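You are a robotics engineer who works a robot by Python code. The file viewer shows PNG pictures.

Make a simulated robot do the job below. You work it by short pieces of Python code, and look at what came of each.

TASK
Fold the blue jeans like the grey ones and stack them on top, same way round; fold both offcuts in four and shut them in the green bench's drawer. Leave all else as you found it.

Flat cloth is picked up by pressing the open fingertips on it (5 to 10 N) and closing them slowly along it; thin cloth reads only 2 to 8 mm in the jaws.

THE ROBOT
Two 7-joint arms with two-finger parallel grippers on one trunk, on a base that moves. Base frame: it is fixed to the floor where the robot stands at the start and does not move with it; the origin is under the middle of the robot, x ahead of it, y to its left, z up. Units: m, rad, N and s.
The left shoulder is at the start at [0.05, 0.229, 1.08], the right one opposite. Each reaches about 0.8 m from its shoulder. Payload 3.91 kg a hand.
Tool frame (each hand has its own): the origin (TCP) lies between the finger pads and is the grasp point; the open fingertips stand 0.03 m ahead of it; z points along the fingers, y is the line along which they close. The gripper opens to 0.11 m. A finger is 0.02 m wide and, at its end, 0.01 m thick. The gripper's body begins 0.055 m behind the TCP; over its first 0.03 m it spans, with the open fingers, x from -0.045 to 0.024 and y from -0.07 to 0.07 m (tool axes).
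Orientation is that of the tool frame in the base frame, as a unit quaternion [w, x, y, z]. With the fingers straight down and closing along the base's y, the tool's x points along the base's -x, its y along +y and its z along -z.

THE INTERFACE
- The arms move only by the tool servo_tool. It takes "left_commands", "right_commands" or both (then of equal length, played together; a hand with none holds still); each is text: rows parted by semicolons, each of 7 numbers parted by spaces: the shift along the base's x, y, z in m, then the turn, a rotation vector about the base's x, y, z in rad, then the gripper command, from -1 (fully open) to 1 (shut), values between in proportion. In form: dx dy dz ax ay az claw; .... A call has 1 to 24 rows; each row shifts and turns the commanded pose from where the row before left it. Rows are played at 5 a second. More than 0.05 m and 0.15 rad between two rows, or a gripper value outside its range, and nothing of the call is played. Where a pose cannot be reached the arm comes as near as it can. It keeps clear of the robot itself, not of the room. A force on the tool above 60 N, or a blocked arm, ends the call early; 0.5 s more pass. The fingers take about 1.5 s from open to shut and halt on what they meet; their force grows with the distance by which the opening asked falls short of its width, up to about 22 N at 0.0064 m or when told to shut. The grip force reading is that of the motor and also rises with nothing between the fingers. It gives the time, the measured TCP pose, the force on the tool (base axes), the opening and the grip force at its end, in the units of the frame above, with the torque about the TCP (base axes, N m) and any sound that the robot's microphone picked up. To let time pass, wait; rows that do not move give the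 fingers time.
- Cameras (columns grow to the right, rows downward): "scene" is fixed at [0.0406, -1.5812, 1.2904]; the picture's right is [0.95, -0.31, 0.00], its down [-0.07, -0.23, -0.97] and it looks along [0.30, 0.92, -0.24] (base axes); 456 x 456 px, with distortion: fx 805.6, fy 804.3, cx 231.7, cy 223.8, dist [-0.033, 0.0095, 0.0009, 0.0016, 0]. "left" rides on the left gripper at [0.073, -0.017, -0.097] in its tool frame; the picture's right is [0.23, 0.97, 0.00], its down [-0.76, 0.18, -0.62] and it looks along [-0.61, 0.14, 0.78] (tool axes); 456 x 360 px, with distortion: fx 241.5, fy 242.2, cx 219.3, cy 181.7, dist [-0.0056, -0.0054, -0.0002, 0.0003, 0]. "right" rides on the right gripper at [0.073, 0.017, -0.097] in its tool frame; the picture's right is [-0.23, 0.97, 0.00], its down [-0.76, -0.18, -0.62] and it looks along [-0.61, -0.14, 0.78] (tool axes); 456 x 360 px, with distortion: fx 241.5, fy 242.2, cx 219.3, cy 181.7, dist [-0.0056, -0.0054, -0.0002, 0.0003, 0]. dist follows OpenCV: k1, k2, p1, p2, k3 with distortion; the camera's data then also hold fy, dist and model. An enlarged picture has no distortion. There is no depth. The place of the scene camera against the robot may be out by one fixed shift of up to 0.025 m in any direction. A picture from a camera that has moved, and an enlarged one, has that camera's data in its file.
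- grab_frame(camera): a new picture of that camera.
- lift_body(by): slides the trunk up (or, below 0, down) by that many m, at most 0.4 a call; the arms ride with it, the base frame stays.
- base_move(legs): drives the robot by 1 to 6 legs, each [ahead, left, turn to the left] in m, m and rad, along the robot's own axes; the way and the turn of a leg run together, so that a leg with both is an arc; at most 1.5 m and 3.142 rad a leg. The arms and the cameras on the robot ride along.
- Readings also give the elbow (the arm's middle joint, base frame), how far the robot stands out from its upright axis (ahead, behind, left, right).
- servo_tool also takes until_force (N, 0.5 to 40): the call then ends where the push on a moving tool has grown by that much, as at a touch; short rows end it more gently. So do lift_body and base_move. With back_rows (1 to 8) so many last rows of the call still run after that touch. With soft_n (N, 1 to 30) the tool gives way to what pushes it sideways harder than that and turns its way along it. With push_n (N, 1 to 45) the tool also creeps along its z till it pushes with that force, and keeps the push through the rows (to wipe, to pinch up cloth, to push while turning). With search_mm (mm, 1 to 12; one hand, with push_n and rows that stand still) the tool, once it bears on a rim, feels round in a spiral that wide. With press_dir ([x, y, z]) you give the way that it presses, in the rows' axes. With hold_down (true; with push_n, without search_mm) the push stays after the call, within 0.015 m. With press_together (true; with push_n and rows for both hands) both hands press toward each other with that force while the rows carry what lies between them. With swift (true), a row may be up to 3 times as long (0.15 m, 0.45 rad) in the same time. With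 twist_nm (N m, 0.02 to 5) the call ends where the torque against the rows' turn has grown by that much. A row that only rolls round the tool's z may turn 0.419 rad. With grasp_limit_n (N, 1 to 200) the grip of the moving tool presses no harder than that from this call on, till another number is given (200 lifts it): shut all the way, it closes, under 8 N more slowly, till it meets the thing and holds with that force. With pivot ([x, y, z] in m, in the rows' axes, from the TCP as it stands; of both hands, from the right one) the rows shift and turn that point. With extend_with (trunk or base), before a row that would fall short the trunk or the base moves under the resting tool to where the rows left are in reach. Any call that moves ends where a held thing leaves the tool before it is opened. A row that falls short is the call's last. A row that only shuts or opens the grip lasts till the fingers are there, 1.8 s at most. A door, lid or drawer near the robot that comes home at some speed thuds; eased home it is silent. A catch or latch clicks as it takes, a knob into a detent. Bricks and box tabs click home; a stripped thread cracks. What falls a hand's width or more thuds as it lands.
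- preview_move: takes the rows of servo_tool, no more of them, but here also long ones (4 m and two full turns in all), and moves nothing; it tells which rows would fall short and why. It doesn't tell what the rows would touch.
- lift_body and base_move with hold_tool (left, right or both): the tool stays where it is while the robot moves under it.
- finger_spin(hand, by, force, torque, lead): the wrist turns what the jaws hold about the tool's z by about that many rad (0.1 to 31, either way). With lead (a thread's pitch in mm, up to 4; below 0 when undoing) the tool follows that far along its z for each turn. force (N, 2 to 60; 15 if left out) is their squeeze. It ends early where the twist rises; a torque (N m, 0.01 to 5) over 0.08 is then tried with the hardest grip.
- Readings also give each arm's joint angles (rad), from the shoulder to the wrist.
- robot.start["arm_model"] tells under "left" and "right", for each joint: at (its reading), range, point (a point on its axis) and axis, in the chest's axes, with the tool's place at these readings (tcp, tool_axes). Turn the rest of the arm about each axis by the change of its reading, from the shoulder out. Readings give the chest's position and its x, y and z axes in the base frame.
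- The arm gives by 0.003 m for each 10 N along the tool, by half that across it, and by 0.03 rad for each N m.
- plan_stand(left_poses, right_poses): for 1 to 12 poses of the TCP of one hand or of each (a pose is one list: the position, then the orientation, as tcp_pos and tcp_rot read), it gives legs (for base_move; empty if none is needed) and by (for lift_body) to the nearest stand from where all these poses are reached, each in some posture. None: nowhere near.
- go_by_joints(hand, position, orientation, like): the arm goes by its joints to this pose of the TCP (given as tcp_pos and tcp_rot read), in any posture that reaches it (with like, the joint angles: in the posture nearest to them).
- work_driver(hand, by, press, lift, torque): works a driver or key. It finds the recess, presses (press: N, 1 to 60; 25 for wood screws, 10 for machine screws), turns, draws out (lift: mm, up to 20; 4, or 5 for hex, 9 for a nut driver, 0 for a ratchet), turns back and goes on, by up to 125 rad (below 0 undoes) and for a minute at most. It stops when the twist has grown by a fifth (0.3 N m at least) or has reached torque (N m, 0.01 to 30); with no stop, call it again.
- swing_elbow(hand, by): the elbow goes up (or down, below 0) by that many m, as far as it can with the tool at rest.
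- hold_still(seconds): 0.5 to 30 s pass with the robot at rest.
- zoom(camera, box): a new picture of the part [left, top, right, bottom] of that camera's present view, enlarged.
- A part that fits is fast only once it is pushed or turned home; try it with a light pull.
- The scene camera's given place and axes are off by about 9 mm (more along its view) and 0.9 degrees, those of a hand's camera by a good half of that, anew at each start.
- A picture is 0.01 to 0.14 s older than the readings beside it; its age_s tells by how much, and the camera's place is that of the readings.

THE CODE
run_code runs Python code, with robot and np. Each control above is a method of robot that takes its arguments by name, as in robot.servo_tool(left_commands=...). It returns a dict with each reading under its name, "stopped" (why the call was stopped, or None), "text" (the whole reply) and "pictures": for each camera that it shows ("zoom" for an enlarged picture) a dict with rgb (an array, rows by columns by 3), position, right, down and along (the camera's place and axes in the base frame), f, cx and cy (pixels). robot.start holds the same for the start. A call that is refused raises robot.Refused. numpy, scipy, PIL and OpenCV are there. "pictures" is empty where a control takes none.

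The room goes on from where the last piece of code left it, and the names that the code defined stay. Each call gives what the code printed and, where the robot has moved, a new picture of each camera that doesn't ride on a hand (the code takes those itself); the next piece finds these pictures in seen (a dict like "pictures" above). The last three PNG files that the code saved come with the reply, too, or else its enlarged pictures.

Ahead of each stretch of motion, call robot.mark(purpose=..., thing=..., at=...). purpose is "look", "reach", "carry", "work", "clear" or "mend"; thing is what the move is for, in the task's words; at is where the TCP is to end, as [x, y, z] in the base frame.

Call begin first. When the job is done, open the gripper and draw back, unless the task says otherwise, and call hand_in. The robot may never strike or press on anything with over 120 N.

Request:
begin()

```text
The code runs in /workdir/runs/start0.
clock: 0.0
left_tcp_pos: [0.353, -0.0254, 1.0285]
left_tcp_rot: [0.002, -0.003, 1.0, -0.002]
left_contact_force: [0.0, 0.0, 0.0]
left_ft_torque: [0.0, 0.0, 0.0]
left_finger_gap: 0.1101
left_gripper_force: 0.0
left_joint angles: [1.88, 0.206, -1.445, 1.766, -1.239, 1.688, -1.534]
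left_elbow: [0.3419, 0.2732, 1.1761]
right_tcp_pos: [0.3297, -0.4078, 0.9617]
right_tcp_rot: [-0.002, 0.003, 1.0, 0.0]
right_contact_force: [0.0, 0.0, 0.0]
right_ft_torque: [0.0, 0.0, 0.0]
right_finger_gap: 0.1101
right_gripper_force: 0.0
right_joint angles: [0.18, 1.831, -0.091, 2.091, 1.841, -1.529, 0.485]
right_elbow: [0.0559, -0.5289, 1.1601]
trunk travel left (down, up): [-0.3, 0.203]
robot x, y, heading: [0.0012, -0.0029, 0.007]
stands out: [0.41, 0.3, 0.32, 0.6]
chest position: [0.0, 0.0001, 1.0799]
chest axes: [[1.0, 0.0, 0.0], [0.0, 1.0, 0.0], [0.0, 0.0, 1.0]]
at 0 s; pictures: scene
```

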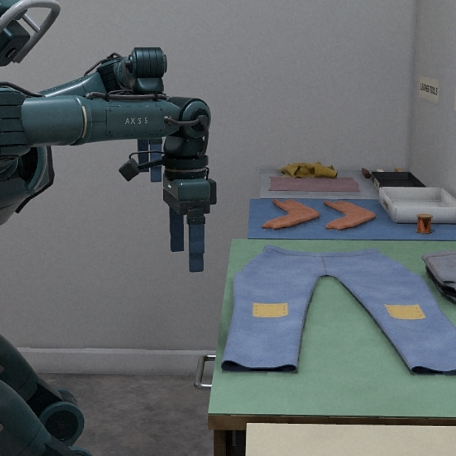

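```python
from PIL import Image
import cv2, json
def save(p,name,scale=1):
    im=Image.fromarray(np.asarray(p['rgb']).astype(np.uint8))
    if scale!=1: im=im.resize((int(im.width*scale),int(im.height*scale)),Image.LANCZOS)
    im.save(name)
print(robot.start.keys())
print(robot.start['arm_model'])
pics={}
for c in ['scene','left','right']:
    r=robot.grab_frame(camera=c)
    print(r['text'])
    p=r['pictures'][c]; pics[c]=p
    print({k:v for k,v in p.items() if k!='rgb'})
    save(p,c+'.png',2)
```

```text
dict_keys(['stopped', 'text', 'clock', 'left_tcp_pos', 'left_tcp_rot', 'left_contact_force', 'left_ft_torque', 'left_finger_gap', 'left_gripper_force', 'left_joint angles', 'left_elbow', 'right_tcp_pos', 'right_tcp_rot', 'right_contact_force', 'right_ft_torque', 'right_finger_gap', 'right_gripper_force', 'right_joint angles', 'right_elbow', 'trunk travel left (down, up)', 'robot x, y, heading', 'stands out', 'chest position', 'chest axes', 'pictures', 'arm_model'])
{'left': {'at': [1.87972, 0.20577, -1.44426, 1.76645, -1.23866, 1.68756, -1.53484], 'range': [[-1.15192, 2.96706], [-0.40143, 2.56563], [-2.56563, 2.56563], [0.03491, 2.51327], [-2.86234, 2.86234], [-2.00713, 2.00713], [-3.00197, 3.00197]], 'point': [[0.05, 0.1646, 0.0], [0.05, 0.229, 0.0], [0.1367, 0.248, 0.0277], [0.3422, 0.2729, 0.0959], [0.3583, 0.1779, 0.114], [0.3523, -0.0245, 0.1386], [0.3525, -0.0247, 0.0836]], 'axis': [[0.0, -1.0, 0.0], [-0.304, 0.0, 0.9527], [-0.9326, -0.2044, -0.2976], [0.3261, -0.1235, -0.9372], [0.0294, 0.9923, -0.1206], [0.9996, -0.0292, 0.0037], [-0.0036, 0.0042, 1.0]], 'slides': [False, False, False, False, False, False, False], 'tcp': [0.353, -0.0253, -0.0514], 'tool_axes': [[-1.0, -0.0067, -0.0035], [-0.0067, 1.0, -0.0042], [0.0036, -0.0042, -1.0]]}, 'right': {'at': [0.17925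, 1.83102, -0.09023, 2.09143, 1.84202, -1.52926, 0.48503], 'range': [[-1.15192, 2.96706], [-0.40143, 2.56563], [-2.56563, 2.56563], [0.03491, 2.51327], [-2.86234, 2.86234], [-2.00713, 2.00713], [-3.00197, 3.00197]], 'point': [[0.05, -0.1646, 0.0], [0.05, -0.229, 0.0], [0.0457, -0.3189, 0.0235], [0.0557, -0.529, 0.0803], [0.1499, -0.5018, 0.0812], [0.3307, -0.4078, 0.0717], [0.3304, -0.4078, 0.0167]], 'axis': [[0.0, -1.0, 0.0], [-0.984, 0.0, -0.1782], [-0.0458, -0.9663, 0.2531], [-0.0828, 0.2562, 0.9631], [0.8864, 0.4606, -0.0463], [0.461, -0.8874, -0.0025], [-0.0054, 0.0, -1.0]], 'slides': [False, False, False, False, False, False, False], 'tcp': [0.3297, -0.4078, -0.1183], 'tool_axes': [[-1.0, 0.0059, 0.0054], [0.0059, 1.0, 0.0], [-0.0054, 0.0, -1.0]]}}
taken
{'position': array([ 0.0406, -1.5812,  1.2904]), 'right': array([ 0.9514, -0.308 ,  0.    ]), 'down': array([-0.075 , -0.2316, -0.9699]), 'along': array([ 0.2987,  0.9228, -0.2434]), 'f': 805.6, 'cx': 231.7, 'cy': 223.8, 'fy': 804.3, 'dist': array([-0.033 ,  0.0095,  0.0009,  0.0016,  0.    ]), 'model': 'radial', 'age_s': 0.09}
taken
{'position': array([ 0.2794, -0.0432,  1.1252]), 'right': array([-0.2331,  0.9724, -0.0052]), 'down': array([0.7581, 0.185 , 0.6254]), 'along': array([ 0.6091,  0.1419, -0.7803]), 'f': 241.5, 'cx': 219.3, 'cy': 181.7, 'fy': 242.2, 'dist': array([-0.0056, -0.0054, -0.0002,  0.0003,  0.    ]), 'model': 'radial', 'age_s': 0.032}
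taken
{'position': array([ 0.2571, -0.3901,  1.0595]), 'right': array([ 0.2335,  0.9724, -0.0012]), 'down': array([ 0.7636, -0.1826,  0.6194]), 'along': array([ 0.602 , -0.1456, -0.7851]), 'f': 241.5, 'cx': 219.3, 'cy': 181.7, 'fy': 242.2, 'dist': array([-0.0056, -0.0054, -0.0002,  0.0003,  0.    ]), 'model': 'radial', 'age_s': 0.025}
at 0 s; pictures: scene.png, left.png, right.png
```

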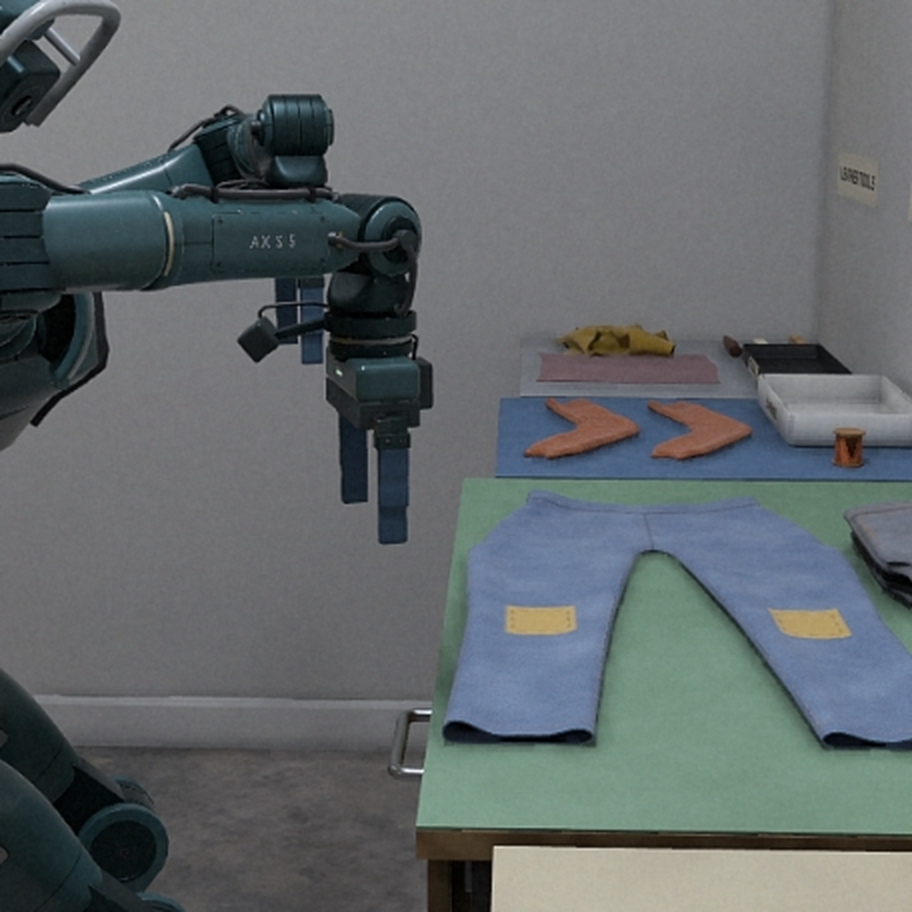

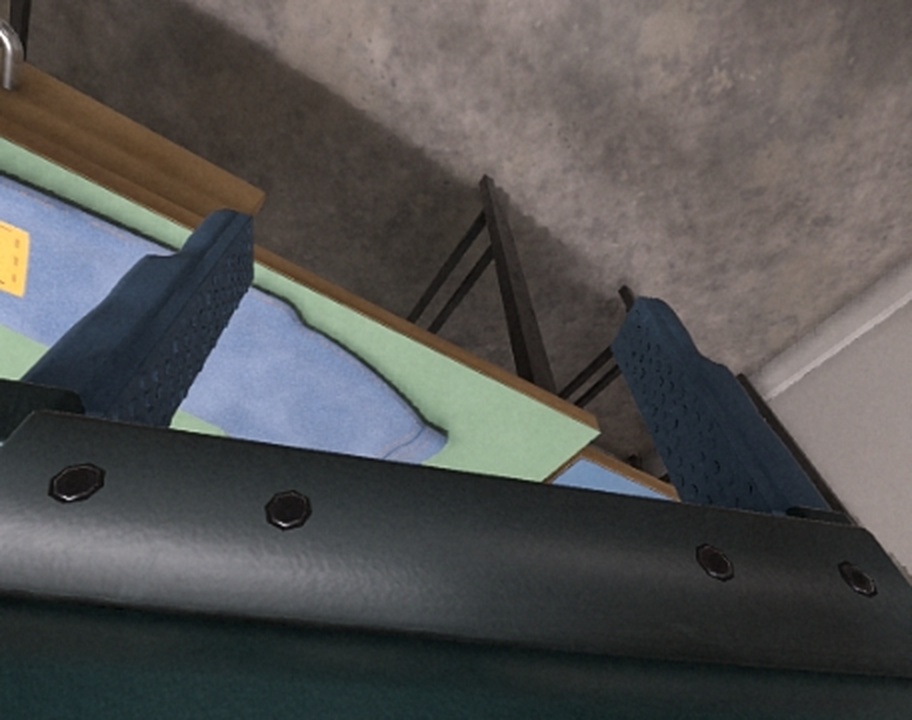

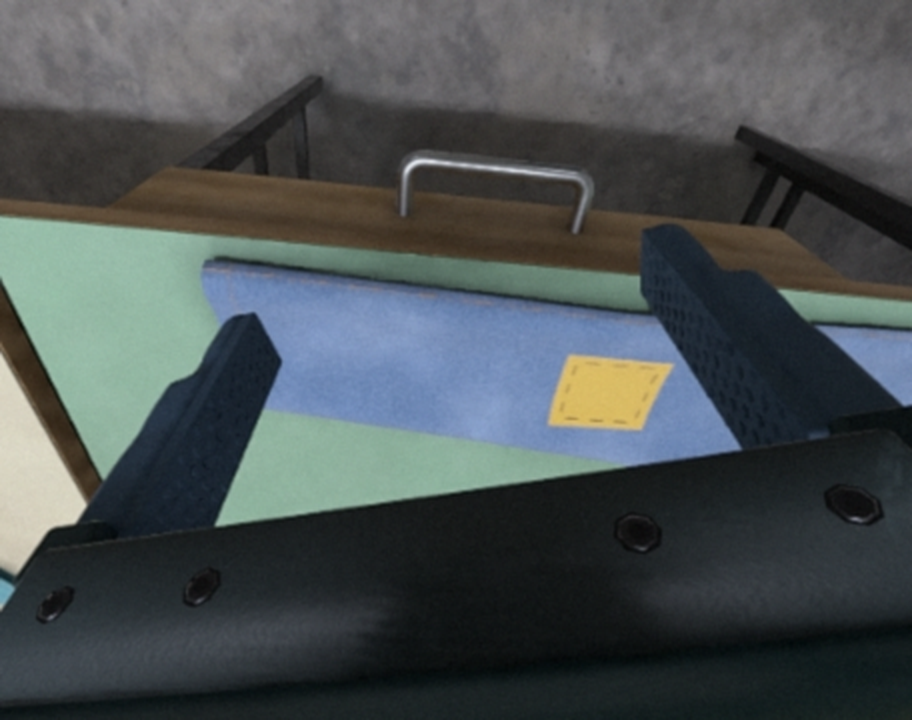

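```python
Z={}
for i,b in enumerate([[200,220,456,456],[340,220,456,336],[236,130,456,260]]):
    r=robot.zoom(camera='scene',box=b); p=r['pictures']['zoom']; Z[i]=p
    print(p['rgb'].shape,{k:v for k,v in p.items() if k!='rgb'})
    save(p,f'z{i}.png',2 if p['rgb'].shape[1]<600 else 1)
```

```text
(456, 456, 3) {'position': array([ 0.0406, -1.5812,  1.2904]), 'right': array([ 0.9514, -0.308 ,  0.    ]), 'down': array([-0.075 , -0.2316, -0.9699]), 'along': array([ 0.2987,  0.9228, -0.2434]), 'f': 1430.4, 'cx': 56.5, 'cy': 38.1, 'age_s': 0.09}
(456, 456, 3) {'position': array([ 0.0406, -1.5812,  1.2904]), 'right': array([ 0.9514, -0.308 ,  0.    ]), 'down': array([-0.075 , -0.2316, -0.9699]), 'along': array([ 0.2987,  0.9228, -0.2434]), 'f': 3156.0, 'cx': -424.1, 'cy': 15.2, 'age_s': 0.09}
(456, 456, 3) {'position': array([ 0.0406, -1.5812,  1.2904]), 'right': array([ 0.9514, -0.308 ,  0.    ]), 'down': array([-0.075 , -0.2316, -0.9699]), 'along': array([ 0.2987,  0.9228, -0.2434]), 'f': 1667.0, 'cx': -9.0, 'cy': 287.8, 'age_s': 0.09}
at 0 s; pictures: z0.png, z1.png, z2.png
```

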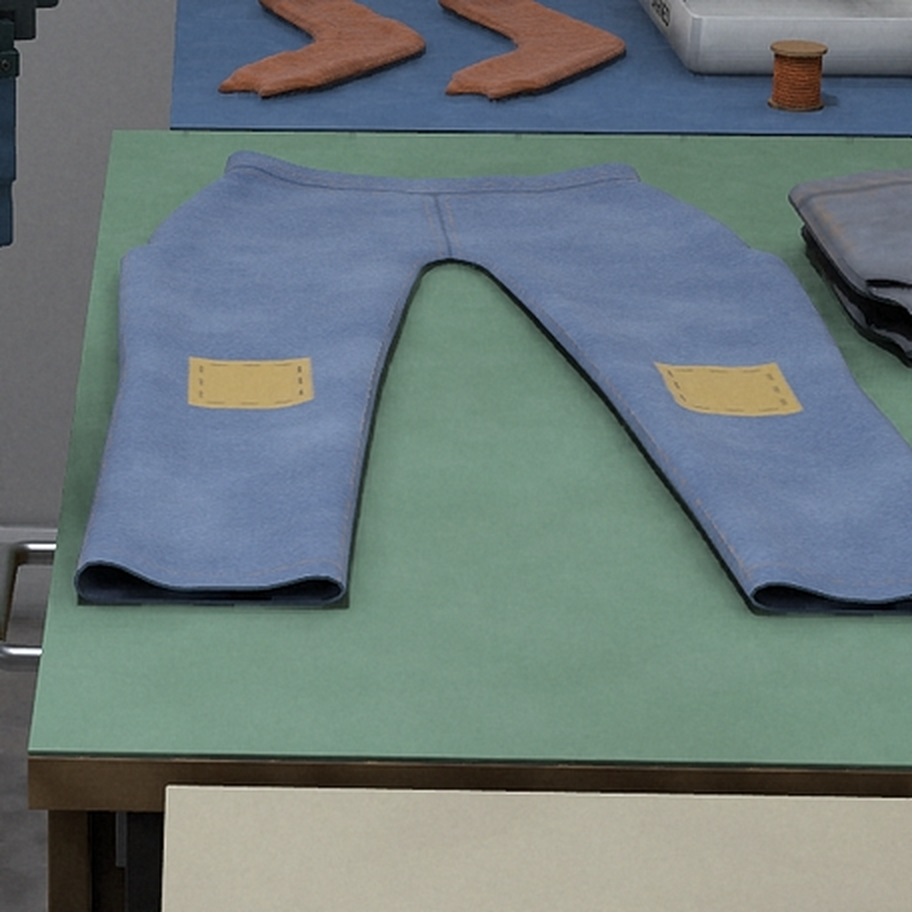

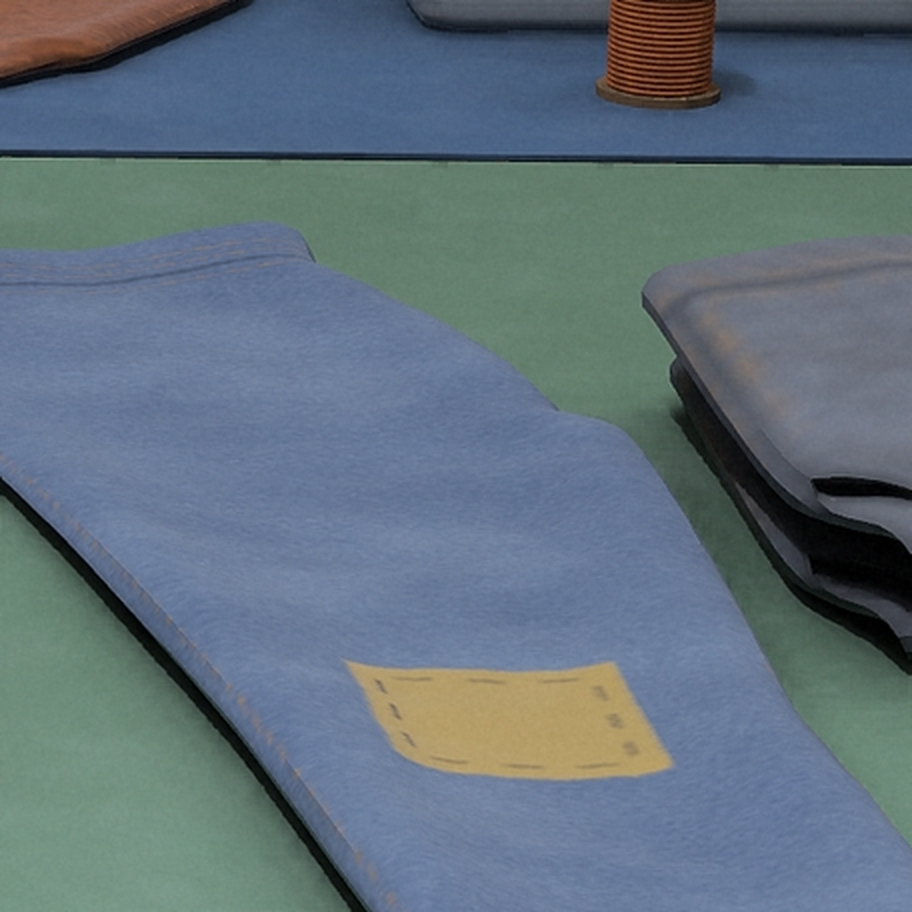

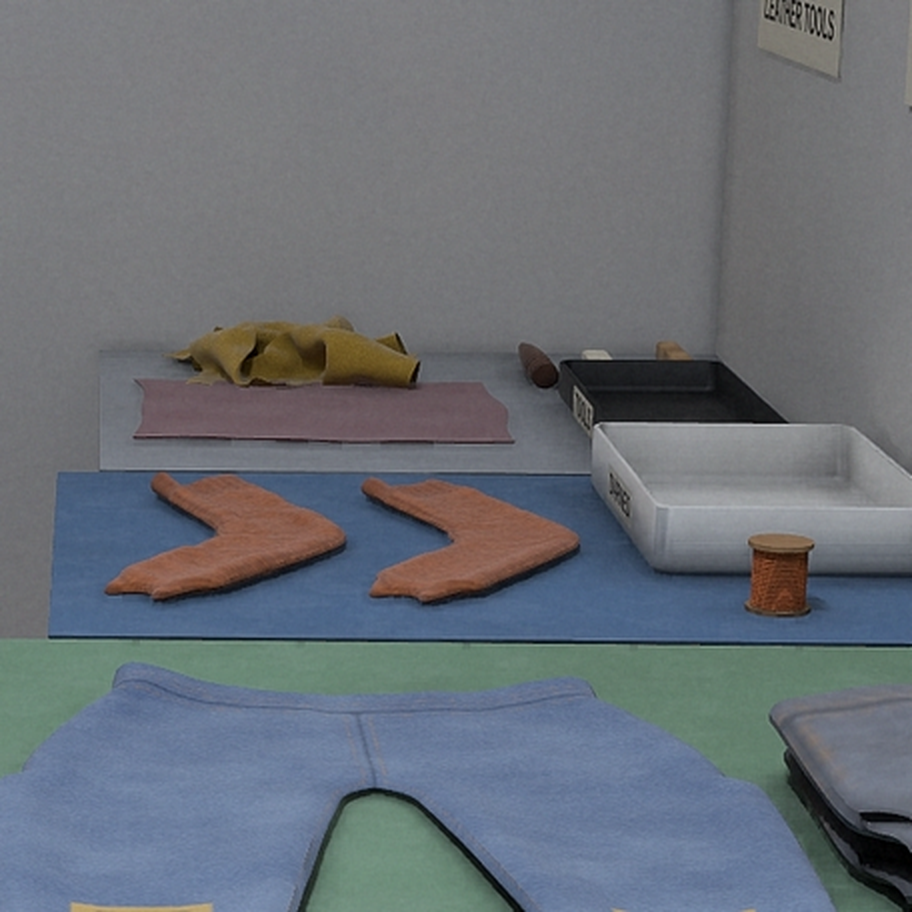

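```python
from scipy.spatial.transform import Rotation as Rot
def ray(p,u,v):
    fy=p.get('fy',p['f'])
    if 'dist' in p and p.get('dist') is not None:
        K=np.array([[p['f'],0,p['cx']],[0,fy,p['cy']],[0,0,1]])
        x,y=cv2.undistortPoints(np.array([[[u,v]]],float),K,np.array(p['dist'],float))[0,0]
    else: x,y=(u-p['cx'])/p['f'],(v-p['cy'])/fy
    d=np.array(p['right'])*x+np.array(p['down'])*y+np.array(p['along'])
    return np.array(p['position'],float),d/np.linalg.norm(d)
def onz(p,u,v,z):
    o,d=ray(p,u,v); return o+d*(z-o[2])/d[2]
def tri(*obs):
    A=np.zeros((3,3));b=np.zeros(3);rs=[]
    for p,u,v in obs:
        o,d=ray(p,u,v);M=np.eye(3)-np.outer(d,d);A+=M;b+=M@o;rs.append((o,M))
    X=np.linalg.solve(A,b)
    return X,[round(float(np.linalg.norm(M@(X-o))),4) for o,M in rs]
def proj(p,X):
    X=np.atleast_2d(X)-np.array(p['position']);fy=p.get('fy',p['f'])
    z=X@np.array(p['along']);x=X@np.array(p['right'])/z;y=X@np.array(p['down'])/z
    if 'dist' in p and p.get('dist') is not None:
        k1,k2,p1,p2,k3=p['dist'];r2=x*x+y*y;s=1+k1*r2+k2*r2**2+k3*r2**3
        x,y=x*s+2*p1*x*y+p2*(r2+2*x*x),y*s+p1*(r2+2*y*y)+2*p2*x*y
    return np.stack([x*p['f']+p['cx'],y*fy+p['cy']],1),z
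np.set_printoptions(precision=4,suppress=True,linewidth=150)
print('corner',tri((Z[0],113/2,130/2),(pics['left'],600/2,432/2)))
print('patch1',tri((Z[0],189/2,358/2),(pics['right'],672/2,364/2)))
print('patch2',tri((Z[0],189/2,406/2),(pics['right'],569/2,355/2)))
print('patch3',tri((Z[0],315/2,403/2),(pics['right'],549/2,426/2)))
print('patch4',tri((Z[0],311/2,358/2),(pics['right'],643/2,430/2)))
print('hem',tri((Z[0],78/2,600/2),(pics['right'],205/2,260/2)))
print('waist',tri((Z[0],230/2,155/2),(pics['left'],447/2,436/2)))
```

```text
corner (array([0.6136, 0.2095, 0.7749]), [0.0085, 0.0085])
patch1 (array([ 0.5011, -0.2801,  0.7947]), [0.0018, 0.0018])
patch2 (array([ 0.4758, -0.3502,  0.7964]), [0.0025, 0.0025])
patch3 (array([ 0.535 , -0.3705,  0.7999]), [0.0003, 0.0003])
patch4 (array([ 0.5615, -0.2991,  0.7955]), [0.0004, 0.0004])
hem (array([ 0.3537, -0.555 ,  0.8003]), [0.0044, 0.0044])
waist (array([0.6381, 0.0476, 0.7965]), [0.0101, 0.0101])
at 0 s; pictures: none, as the robot has not moved
```

```python
def ortho(p,x0,x1,y0,y1,z,res=0.002,grid=0.1,R=None,org=None,name=None):
    # image: up=+x, left=+y
    xs=np.arange(x1,x0,-res);ys=np.arange(y1,y0,-res)
    X,Y=np.meshgrid(xs,ys,indexing='ij')
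    P=np.stack([X.ravel(),Y.ravel(),np.full(X.size,z)],1)
    if R is not None: P=P@R.T+(org if org is not None else 0)
    uv,zz=proj(p,P); uv[zz<0.01]=-10
    im=cv2.remap(np.ascontiguousarray(p['rgb']).astype(np.uint8),uv[:,0].reshape(X.shape).astype(np.float32),uv[:,1].reshape(X.shape).astype(np.float32),cv2.INTER_CUBIC)
    if grid:
        ov=im.copy()
        for x in np.arange(np.ceil(x0/grid)*grid,x1,grid):
            r=int(round((x1-x)/res));cv2.line(ov,(0,r),(im.shape[1],r),(255,255,255),1)
        for y in np.arange(np.ceil(y0/grid)*grid,y1,grid):
            c=int(round((y1-y)/res));cv2.line(ov,(c,0),(c,im.shape[0]),(255,255,255),1)
        im=cv2.addWeighted(ov,0.3,im,0.7,0)
        for x in np.arange(np.ceil(x0/grid)*grid,x1,grid):
            r=int(round((x1-x)/res));cv2.putText(im,f'{x:.2f}',(2,r-2),0,0.4,(255,255,0),1)
        for y in np.arange(np.ceil(y0/grid)*grid,y1,grid):
            c=int(round((y1-y)/res));cv2.putText(im,f'{y:.2f}',(c+2,12),0,0.4,(255,255,0),1)
    if name: Image.fromarray(im).save(name)
    return im
ortho(pics['scene'],0.1,1.7,-0.9,1.7,0.78,res=0.0025,name='o1.png')
for n,(u,v) in dict(nl=(28,752),fl=(113,130),fr=(912,138),nr=(912,768)).items(): print(n,onz(Z[0],u/2,v/2,0.78))
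for n,(u,v) in dict(b1=(49,637),b2=(57,473),g1=(100,470),g2=(100,352),g3=(718,355)).items(): print(n,onz(Z[2],u/2,v/2,0.78))
```

```text
nl [ 0.3136 -0.6336  0.78  ]
fl [0.6205 0.2105 0.78  ]
fr [1.1272 0.0248 0.78  ]
nr [ 0.624  -0.7474  0.78  ]
b1 [0.6588 0.2012 0.78  ]
b2 [0.8112 0.6248 0.78  ]
g1 [0.8439 0.6248 0.78  ]
g2 [1.0062 1.0729 0.78  ]
g3 [1.5035 0.8968 0.78  ]
at 0 s; pictures: o1.png
```

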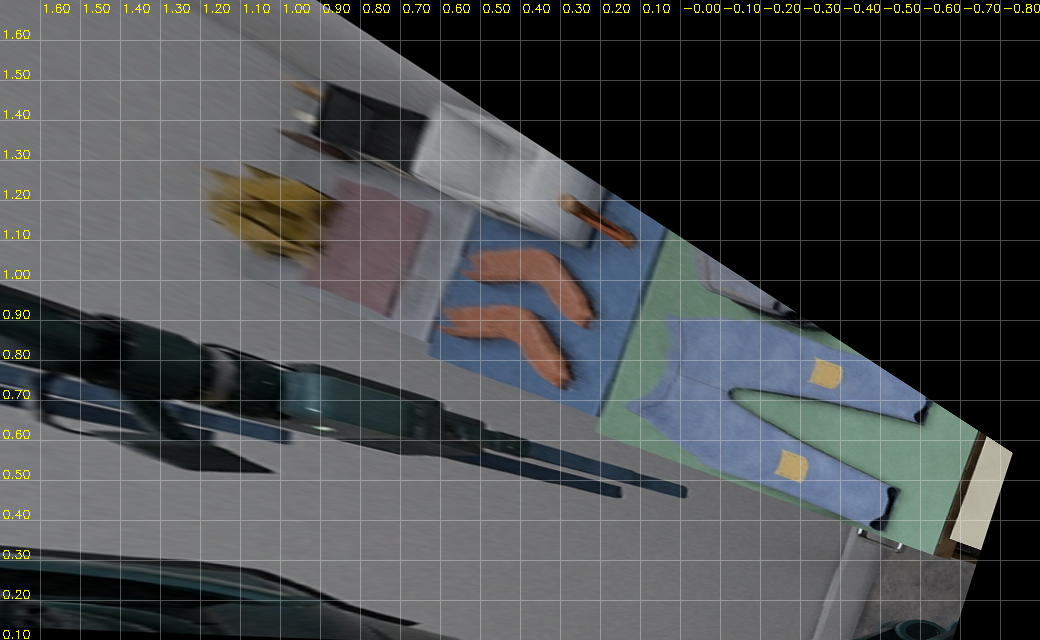

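```python
for i,b in [(3,[0,200,256,456]),(4,[400,245,456,310]),(5,[255,130,375,215])]:
    r=robot.zoom(camera='scene',box=b); p=r['pictures']['zoom']; Z[i]=p
    im=(255*(p['rgb']/255.)**0.7)
    save({'rgb':im},f'z{i}.png',2)
th=np.radians(-20)
RB=Rot.from_euler('z',th).as_matrix()   # bench -> base
def B2W(p): return RB@np.array(p,float)
def W2B(p): return RB.T@np.array(p,float)
def toolq(yaw=0,tilt=0,roll=0):
    # fingers down, closing along bench v at yaw 0; tilt>0 points fingers ahead (bench u)
    R=Rot.from_euler('z',th)*Rot.from_euler('y',-tilt)*Rot.from_euler('x',roll)*Rot.from_euler('z',yaw)*Rot.from_quat([0,1,0,0])
    return R
def q4(R): x,y,z,w=R.as_quat(); return [float(w),float(x),float(y),float(z)]
for u in [0.7,0.9,1.0,1.1]:
  for tilt in [0,0.5,0.9]:
    r=robot.plan_stand(left_poses=[list(B2W([u,0.2,0.82]))+q4(toolq(0,tilt))])
    print(u,tilt,r['text'])
```

```text
0.7 0 legs: [[0.225, -0.15, 0.0]]
by: 0.0
0.7 0.5 legs: [[0.15, -0.075, 0.0]]
by: 0.0
0.7 0.9 legs: [[0.15, 0.0, 0.0]]
by: 0.0
0.9 0 legs: [[0.3, -0.15, 0.0], [0.0, 0.0, -0.524]]
by: -0.1
0.9 0.5 legs: [[0.3, -0.075, 0.0], [0.0, 0.0, -0.262]]
by: -0.1
0.9 0.9 legs: [[0.3, -0.075, 0.0]]
by: -0.1
1.0 0 legs: [[0.3, 0.0, 0.0], [0.0, 0.0, -1.571]]
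by: -0.1
1.0 0.5 legs: [[0.3, -0.15, 0.0], [0.0, 0.0, -0.524]]
by: -0.1
1.0 0.9 legs: [[0.3, -0.075, 0.0], [0.0, 0.0, -0.524]]
by: 0.0
1.1 0 legs: None
by: None
1.1 0.5 legs: [[0.3, 0.0, 0.0], [0.0, 0.0, -1.571]]
by: -0.1
1.1 0.9 legs: [[0.3, 0.0, 0.0], [0.0, 0.0, -1.047]]
by: -0.1
at 0 s; pictures: scene, z3.png, z4.png, z5.png
```

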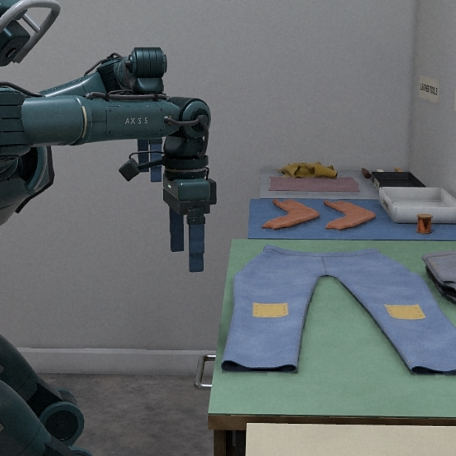

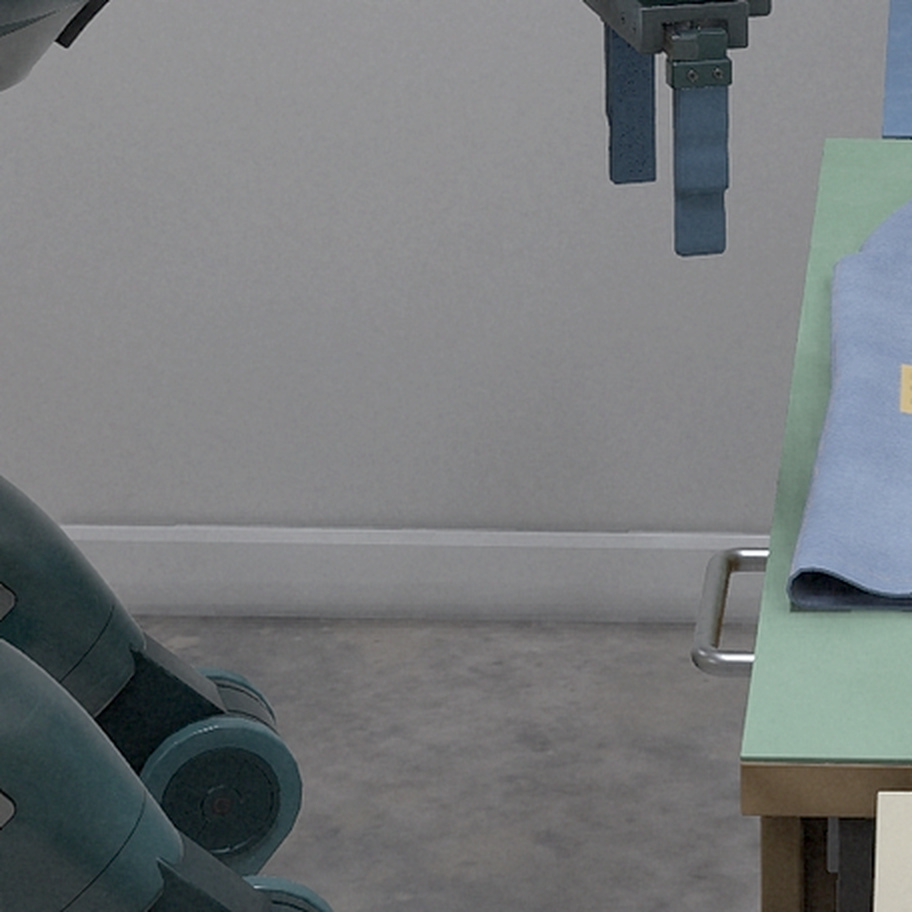

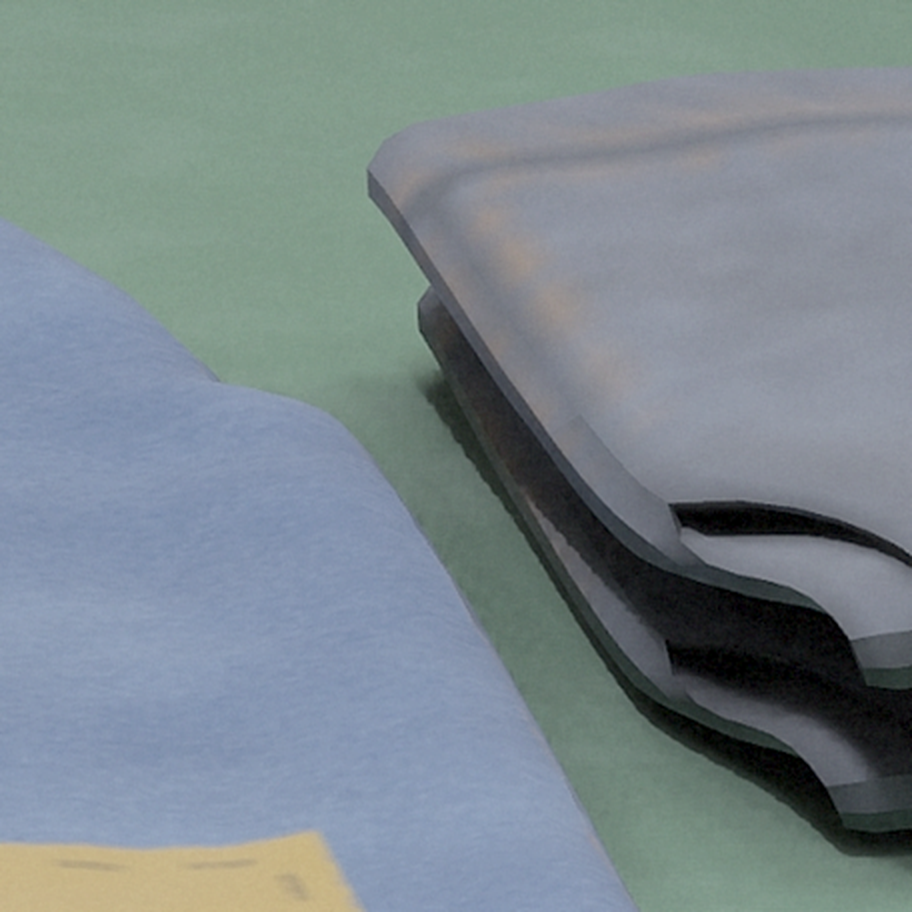

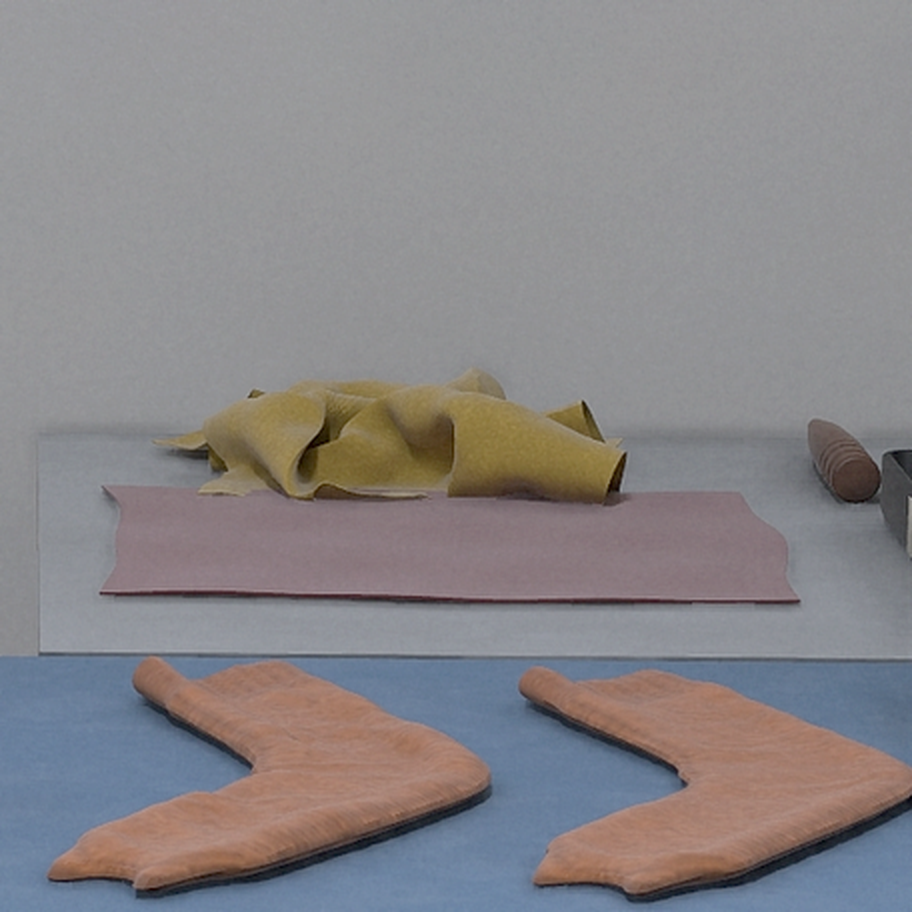

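```python
def ony(p,u,v,y):
    o,d=ray(p,u,v); return o+d*(y-o[1])/d[1]
for y in [0.05,0.1,0.15]: print('L knee',ony(Z[3],222/2,805/2,y),ony(Z[3],302/2,795/2,y))
for y in [-0.1,-0.15,-0.2]: print('R knee top',ony(Z[3],280/2,880/2,y))
print('handle',[ (W2B(a),b) for a,b in [tri((Z[3],705/2,660/2),(pics['right'],413/2,160/2)),tri((Z[3],722/2,560/2),(pics['right'],585/2,178/2))]])
for n,(u,v) in dict(a=(165,167),b=(778,230),c=(115,205),d=(845,277)).items():
    o,d=ray(pics['right'],u/2,v/2);o=W2B(o);d=W2B(d)
    print(n,[o+d*(uu-o[0])/d[0] for uu in (0.51,0.53)])
for n,(u,v) in dict(a=(0,215),b=(912,298)).items(): print(W2B(onz(pics['right'],u/2,v/2,0.78)))
for n,(u,v) in dict(a=(0,137),b=(600,432)).items(): print(W2B(onz(pics['left'],u/2,v/2,0.78)))
for n,(u,v) in dict(a=(318,80),b=(740,132)).items(): print('foot',W2B(onz(pics['right'],u/2,v/2,0.02)))
ortho(pics['scene'],0.4,1.3,-0.6,1.5,0.78,res=0.002,R=RB,name='o1.png');
```

```text
L knee [0.178  0.05   0.4331] [0.2269 0.05   0.4318]
L knee [0.1822 0.1    0.4068] [0.2326 0.1    0.4055]
L knee [0.1864 0.15   0.3805] [0.2383 0.15   0.3792]
R knee top [ 0.1951 -0.1     0.4602]
R knee top [ 0.1899 -0.15    0.4882]
R knee top [ 0.1847 -0.2     0.5162]
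handle [(array([ 0.476 , -0.2844,  0.7207]), [0.0057, 0.0057]), (array([ 0.4753, -0.1642,  0.7168]), [0.0056, 0.0056])]
a [array([ 0.51  , -0.4771,  0.6734]), array([ 0.53  , -0.5065,  0.6162])]
b [array([0.51  , 0.0359, 0.6557]), array([0.53  , 0.0825, 0.5958])]
c [array([ 0.51  , -0.4738,  0.7533]), array([ 0.53  , -0.5028,  0.7079])]
d [array([0.51  , 0.0393, 0.7406]), array([0.53  , 0.0864, 0.6933])]
[ 0.512  -0.5281  0.78  ]
[0.5025 0.0554 0.78  ]
[ 0.5107 -0.1482  0.78  ]
[0.4921 0.3945 0.78  ]
foot [ 0.5435 -0.4891  0.02  ]
foot [0.5383 0.3443 0.02  ]
at 0 s; pictures: o1.png
```

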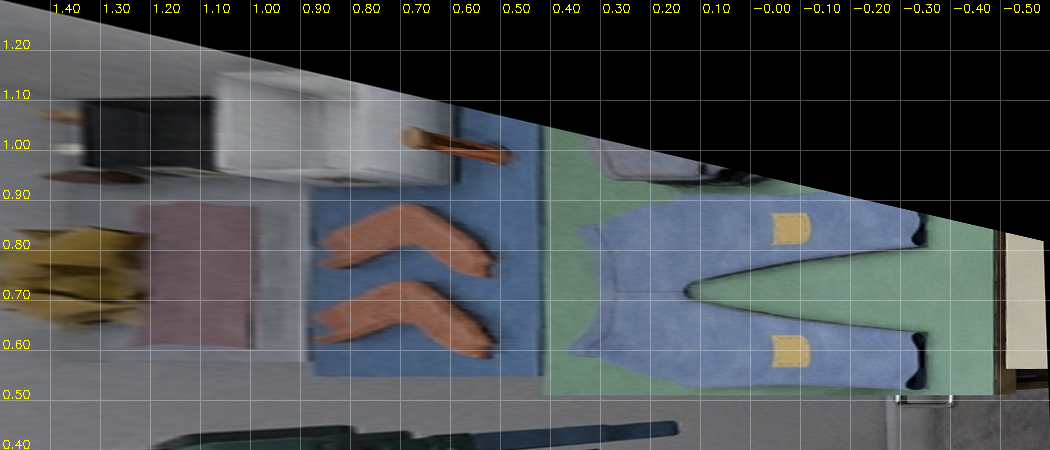

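```python
from scipy.spatial.transform import Slerp
S=dict(robot.start)
def upd(r):
    for k,v in r.items():
        if k not in('pictures',): S[k]=v
    return r
def Rq(q): return Rot.from_quat([q[1],q[2],q[3],q[0]])
RBr=Rot.from_euler('z',th)
def pos(h): return W2B(S[h+'_tcp_pos'])
def rot(h): return Rq(S[h+'_tcp_rot'])
def status(r=None):
    if r is not None: print('stopped:',r.get('stopped'),'| t',r.get('clock'), '| extra:',[l for l in r['text'].split('\n') if not any(l.startswith(k) for k in ['left_','right_','clock','trunk t','robot x','stands out','chest'])])
    for h in ['left','right']:
        e=(RBr.inv()*rot(h)).as_matrix()
        print(h,'pos',pos(h),'z',e[:,2].round(2),'y',e[:,1].round(2),'F',W2B(S[h+'_contact_force']).round(1),'gap',S[h+'_finger_gap'],'gf',S[h+'_gripper_force'],'q',np.round(S[h+'_joint angles'],2))
    x,y,a=S['robot x, y, heading'];print('base',W2B([x,y,0])[:2],round(a-th,3),'chest z',S['chest position'][2],'out',S['stands out'])
def leg_to(u,v,hd=0.0,frm=None):
    x,y,a=frm if frm is not None else S['robot x, y, heading']
    T=B2W([u,v,0])[:2]-np.array([x,y]);da=th+hd-a
    c,s=np.cos(a),np.sin(a);t=np.array([c*T[0]+s*T[1],-s*T[0]+c*T[1]])
    if abs(da)>1e-4:
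        V=np.array([[np.sin(da),-(1-np.cos(da))],[1-np.cos(da),np.sin(da)]])/da
        t=np.linalg.solve(V,t)
    return [float(t[0]),float(t[1]),float(da)]
def mark(purpose,thing,atB): robot.mark(purpose=purpose,thing=thing,at=[float(a) for a in B2W(atB)])
lg=leg_to(0.27,-0.02);print(lg)
mark('reach','blue jeans',[0.62,-0.045,1.03])
r=upd(robot.base_move(legs=[lg]));status(r)
def shots(cams=('left','right'),flip=True,scale=2):
    out={}
    for c in cams:
        p=robot.grab_frame(camera=c)['pictures'][c];out[c]=p;save(p,c+'.png',scale)
    return out
P1=shots()
```

```text
[0.2618957213660851, -0.06518962081333558, -0.3560658503988659]
stopped: None | t 2.2 | extra: []
left pos [ 0.6224 -0.0506  1.0283] z [ 0. -0. -1.] y [ 0.01  1.   -0.  ] F [ 0.1 -0.4 -0.2] gap 0.1101 gf 0.2 q [ 1.88  0.21 -1.44  1.77 -1.24  1.69 -1.53]
right pos [ 0.5941 -0.4325  0.9615] z [-0.01 -0.   -1.  ] y [ 0.02  1.   -0.  ] F [ 0.3 -0.8  0.3] gap 0.1101 gf 0.1 q [ 0.18  1.83 -0.09  2.09  1.84 -1.53  0.48]
base [ 0.2705 -0.0204] -0.01 chest z 1.08 out [0.41, 0.3, 0.32, 0.6]
at 2 s; pictures: scene, left.png, right.png
```

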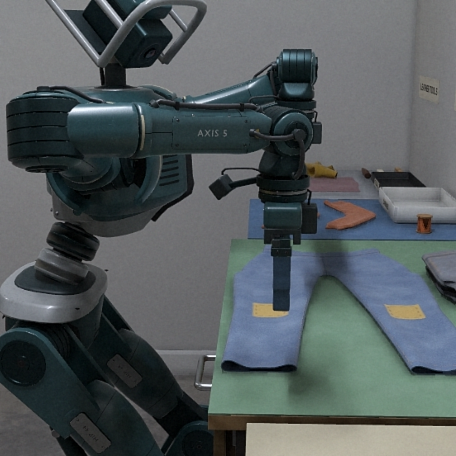

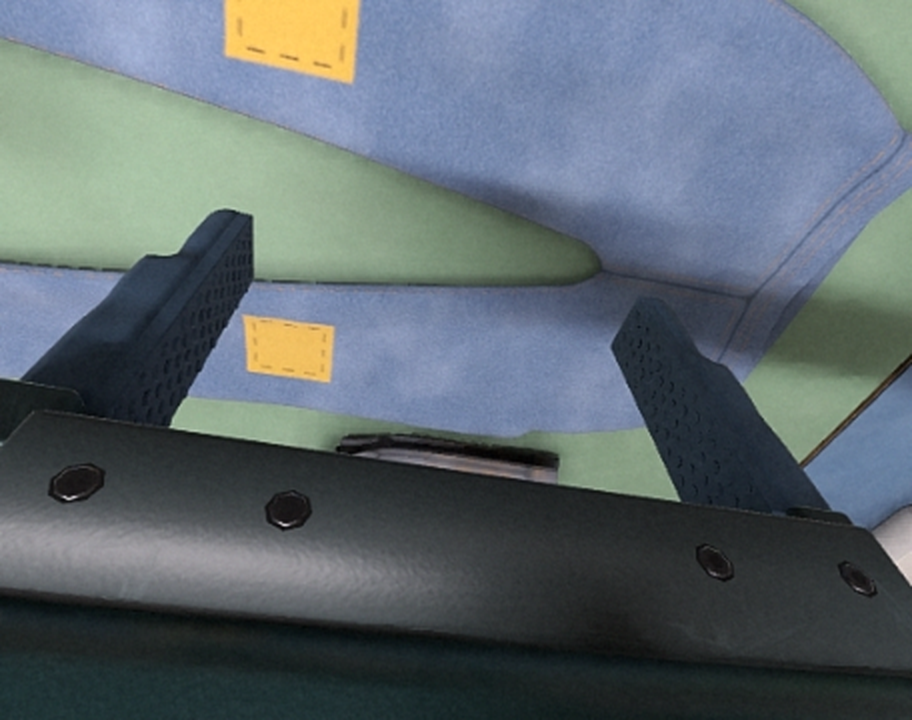

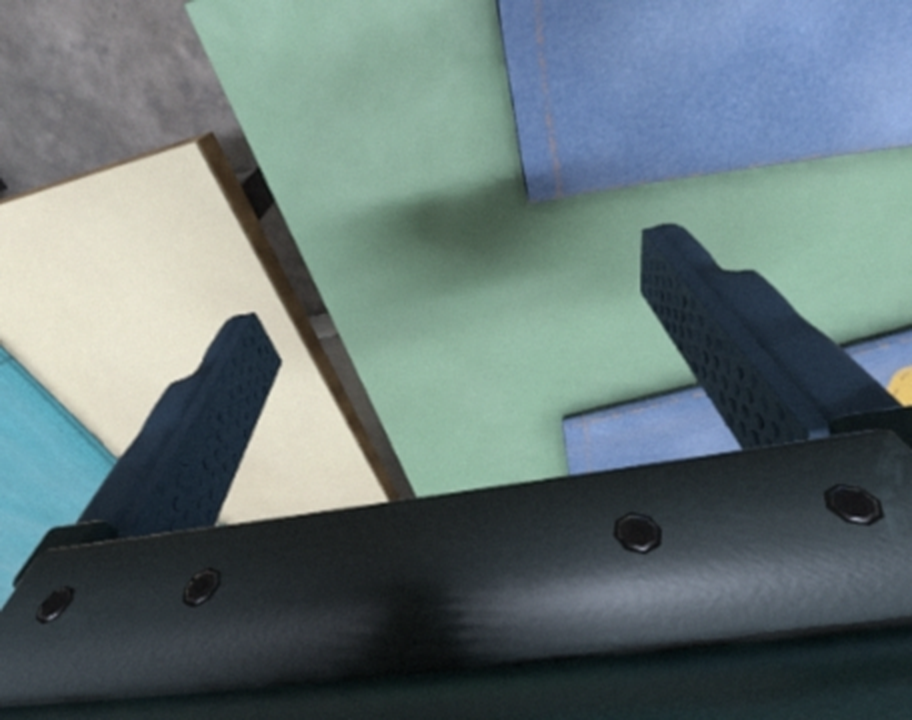

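```python
G={'left':-1.0,'right':-1.0}
def gap2cmd(g): return float(np.clip(1-2*g/0.11,-1,1))
def rows_from(h,poses):
    # poses: list of (pB,R,grip) one per row
    p0=np.array(S[h+'_tcp_pos']);R0=rot(h);rows=[]
    for p,R,g in poses:
        pw=B2W(p);d=pw-p0;a=(R*R0.inv()).as_rotvec()
        rows.append(' '.join(f'{x:.5f}' for x in [*d,*a,g]));p0=pw;R0=R
    return rows
def seg(h,wps,n=None,step=0.04,astep=0.13,start=None):
    # wps: list of (p,R,grip[,n]); straight pieces
    p0,R0,g0=start if start else (pos(h),rot(h),G[h]);out=[]
    for w in wps:
        p=np.array(w[0],float) if w[0] is not None else p0;R=w[1] if w[1] is not None else R0;g=w[2] if w[2] is not None else g0
        rv=(R*R0.inv()).as_rotvec()
        k=w[3] if len(w)>3 else max(1,int(np.ceil(max(np.linalg.norm(p-p0)/step,np.linalg.norm(rv)/astep))))
        for i in range(1,k+1):
            t=i/k;out.append((p0+(p-p0)*t,Rot.from_rotvec(rv*t)*R0,g0+(g-g0)*t))
        p0,R0,g0=p,R,g
    return out
def prep(L,Rr):
    n=max(len(L or []),len(Rr or []));d={}
    for h,x in(('left',L),('right',Rr)):
        if x: x=list(x)+[x[-1]]*(n-len(x));d[h]=x
    return n,d
def preview(L=None,Rr=None):
    n,d=prep(L,Rr)
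    if n>24:
        idx=np.unique(np.round(np.linspace(0,n-1,24)).astype(int));d={h:[x[i] for i in idx] for h,x in d.items()}
    r=robot.preview_move(**{h+'_commands':'; '.join(rows_from(h,x)) for h,x in d.items()});print(r['text']);return r
def play(L=None,Rr=None,quiet=False,**kw):
    n,d=prep(L,Rr)
    rows={h:rows_from(h,x) for h,x in d.items()}
    for i in range(0,n,24):
        if i>0: rows={h:[None]*i+rows_from(h,x[i:]) for h,x in d.items()}
        r=upd(robot.servo_tool(**{h+'_commands':'; '.join(x[i:i+24]) for h,x in rows.items()},**kw))
        for h,x in d.items(): G[h]=x[min(i+24,n)-1][2]
        if r['stopped']: break
    if not quiet: status(r)
    return r
L=seg('left',[([0.78,0.14,1.10],toolq(0,0.3),-1,8)])
Rr=seg('right',[([0.62,-0.45,1.12],toolq(-0.35,0.35),-1,8)])
preview(L,Rr)
```

```text
every row is in reach
at 2 s; pictures: scene
```

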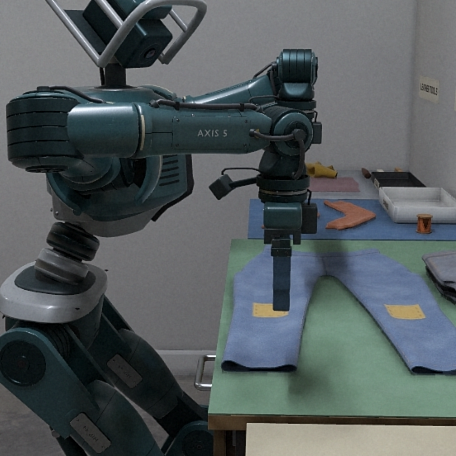

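```python
mark('look','grey jeans',[0.78,0.14,1.10])
play(L,Rr)
P2=shots()
```

```text
stopped: None | t 4.8 | extra: ["left joints allow a turn about the tool's z of: [0.698, -5.061]", "right joints allow a turn about the tool's z of: [2.618, -3.665]"]
left pos [0.7795 0.1404 1.1006] z [ 0.3  -0.   -0.96] y [0. 1. 0.] F [ 0.  -0.4  0. ] gap 0.1101 gf 0.0 q [ 1.95  0.64 -1.44  1.6  -1.5   1.74 -2.16]
right pos [ 0.6199 -0.4504  1.1207] z [ 0.34  0.   -0.94] y [0.33 0.94 0.12] F [ 0.5 -1.9 -0.2] gap 0.1101 gf 0.1 q [ 0.4   1.97  0.07  1.93  2.   -1.54  0.7 ]
base [ 0.2711 -0.0205] -0.012 chest z 1.0801 out [0.53, 0.3, 0.46, 0.58]
at 5 s; pictures: scene, left.png, right.png
```

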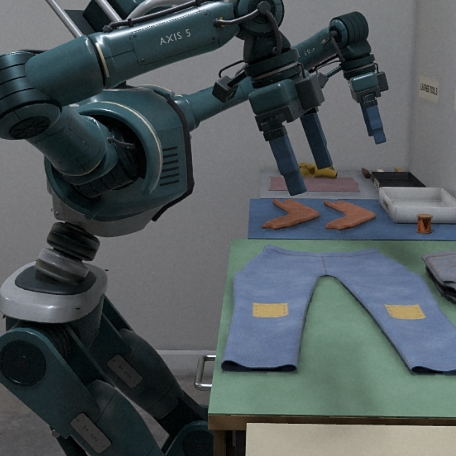

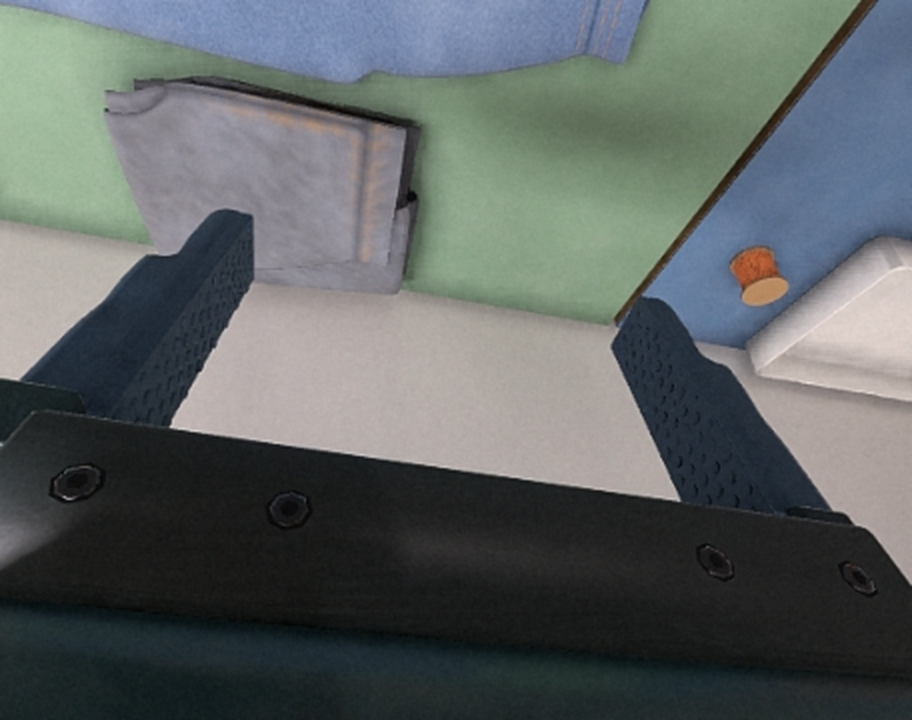

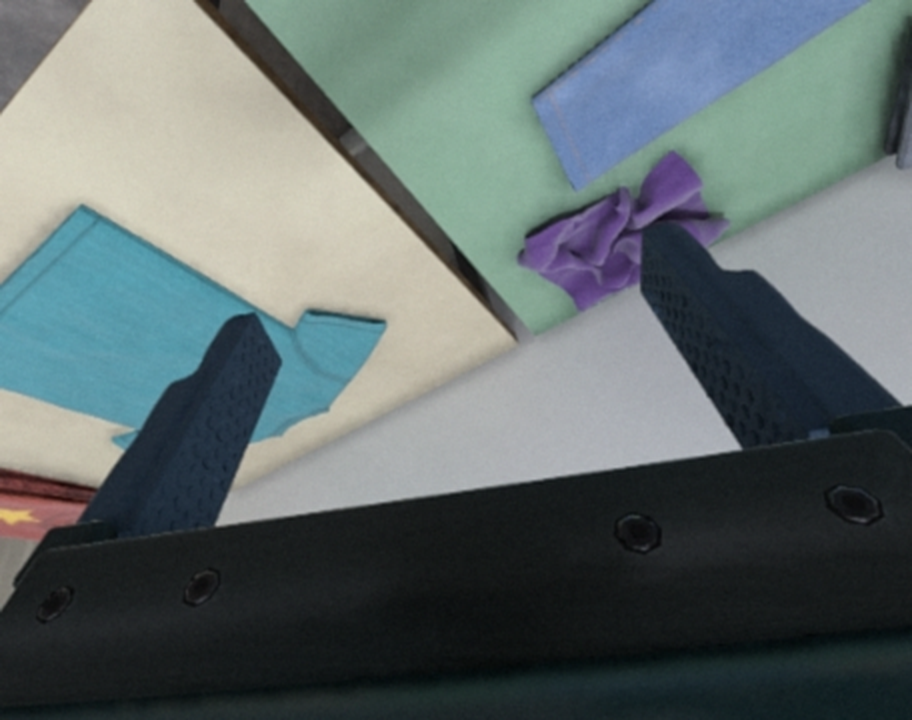

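```python
def zoom(cam,box,name,gamma=1,rot180=False):
    p=robot.zoom(camera=cam,box=box)['pictures']['zoom']
    im=255*(p['rgb']/255.)**gamma
    if rot180: im=im[::-1,::-1]
    save({'rgb':im},name,2);return p
Zg=zoom('left',[40,10,220,160],'z0.png')
Zp=zoom('right',[250,55,375,170],'z1.png')
Zs=zoom('scene',[396,55,456,115],'z2.png')
```

```text
at 5 s; pictures: z0.png, z1.png, z2.png
```

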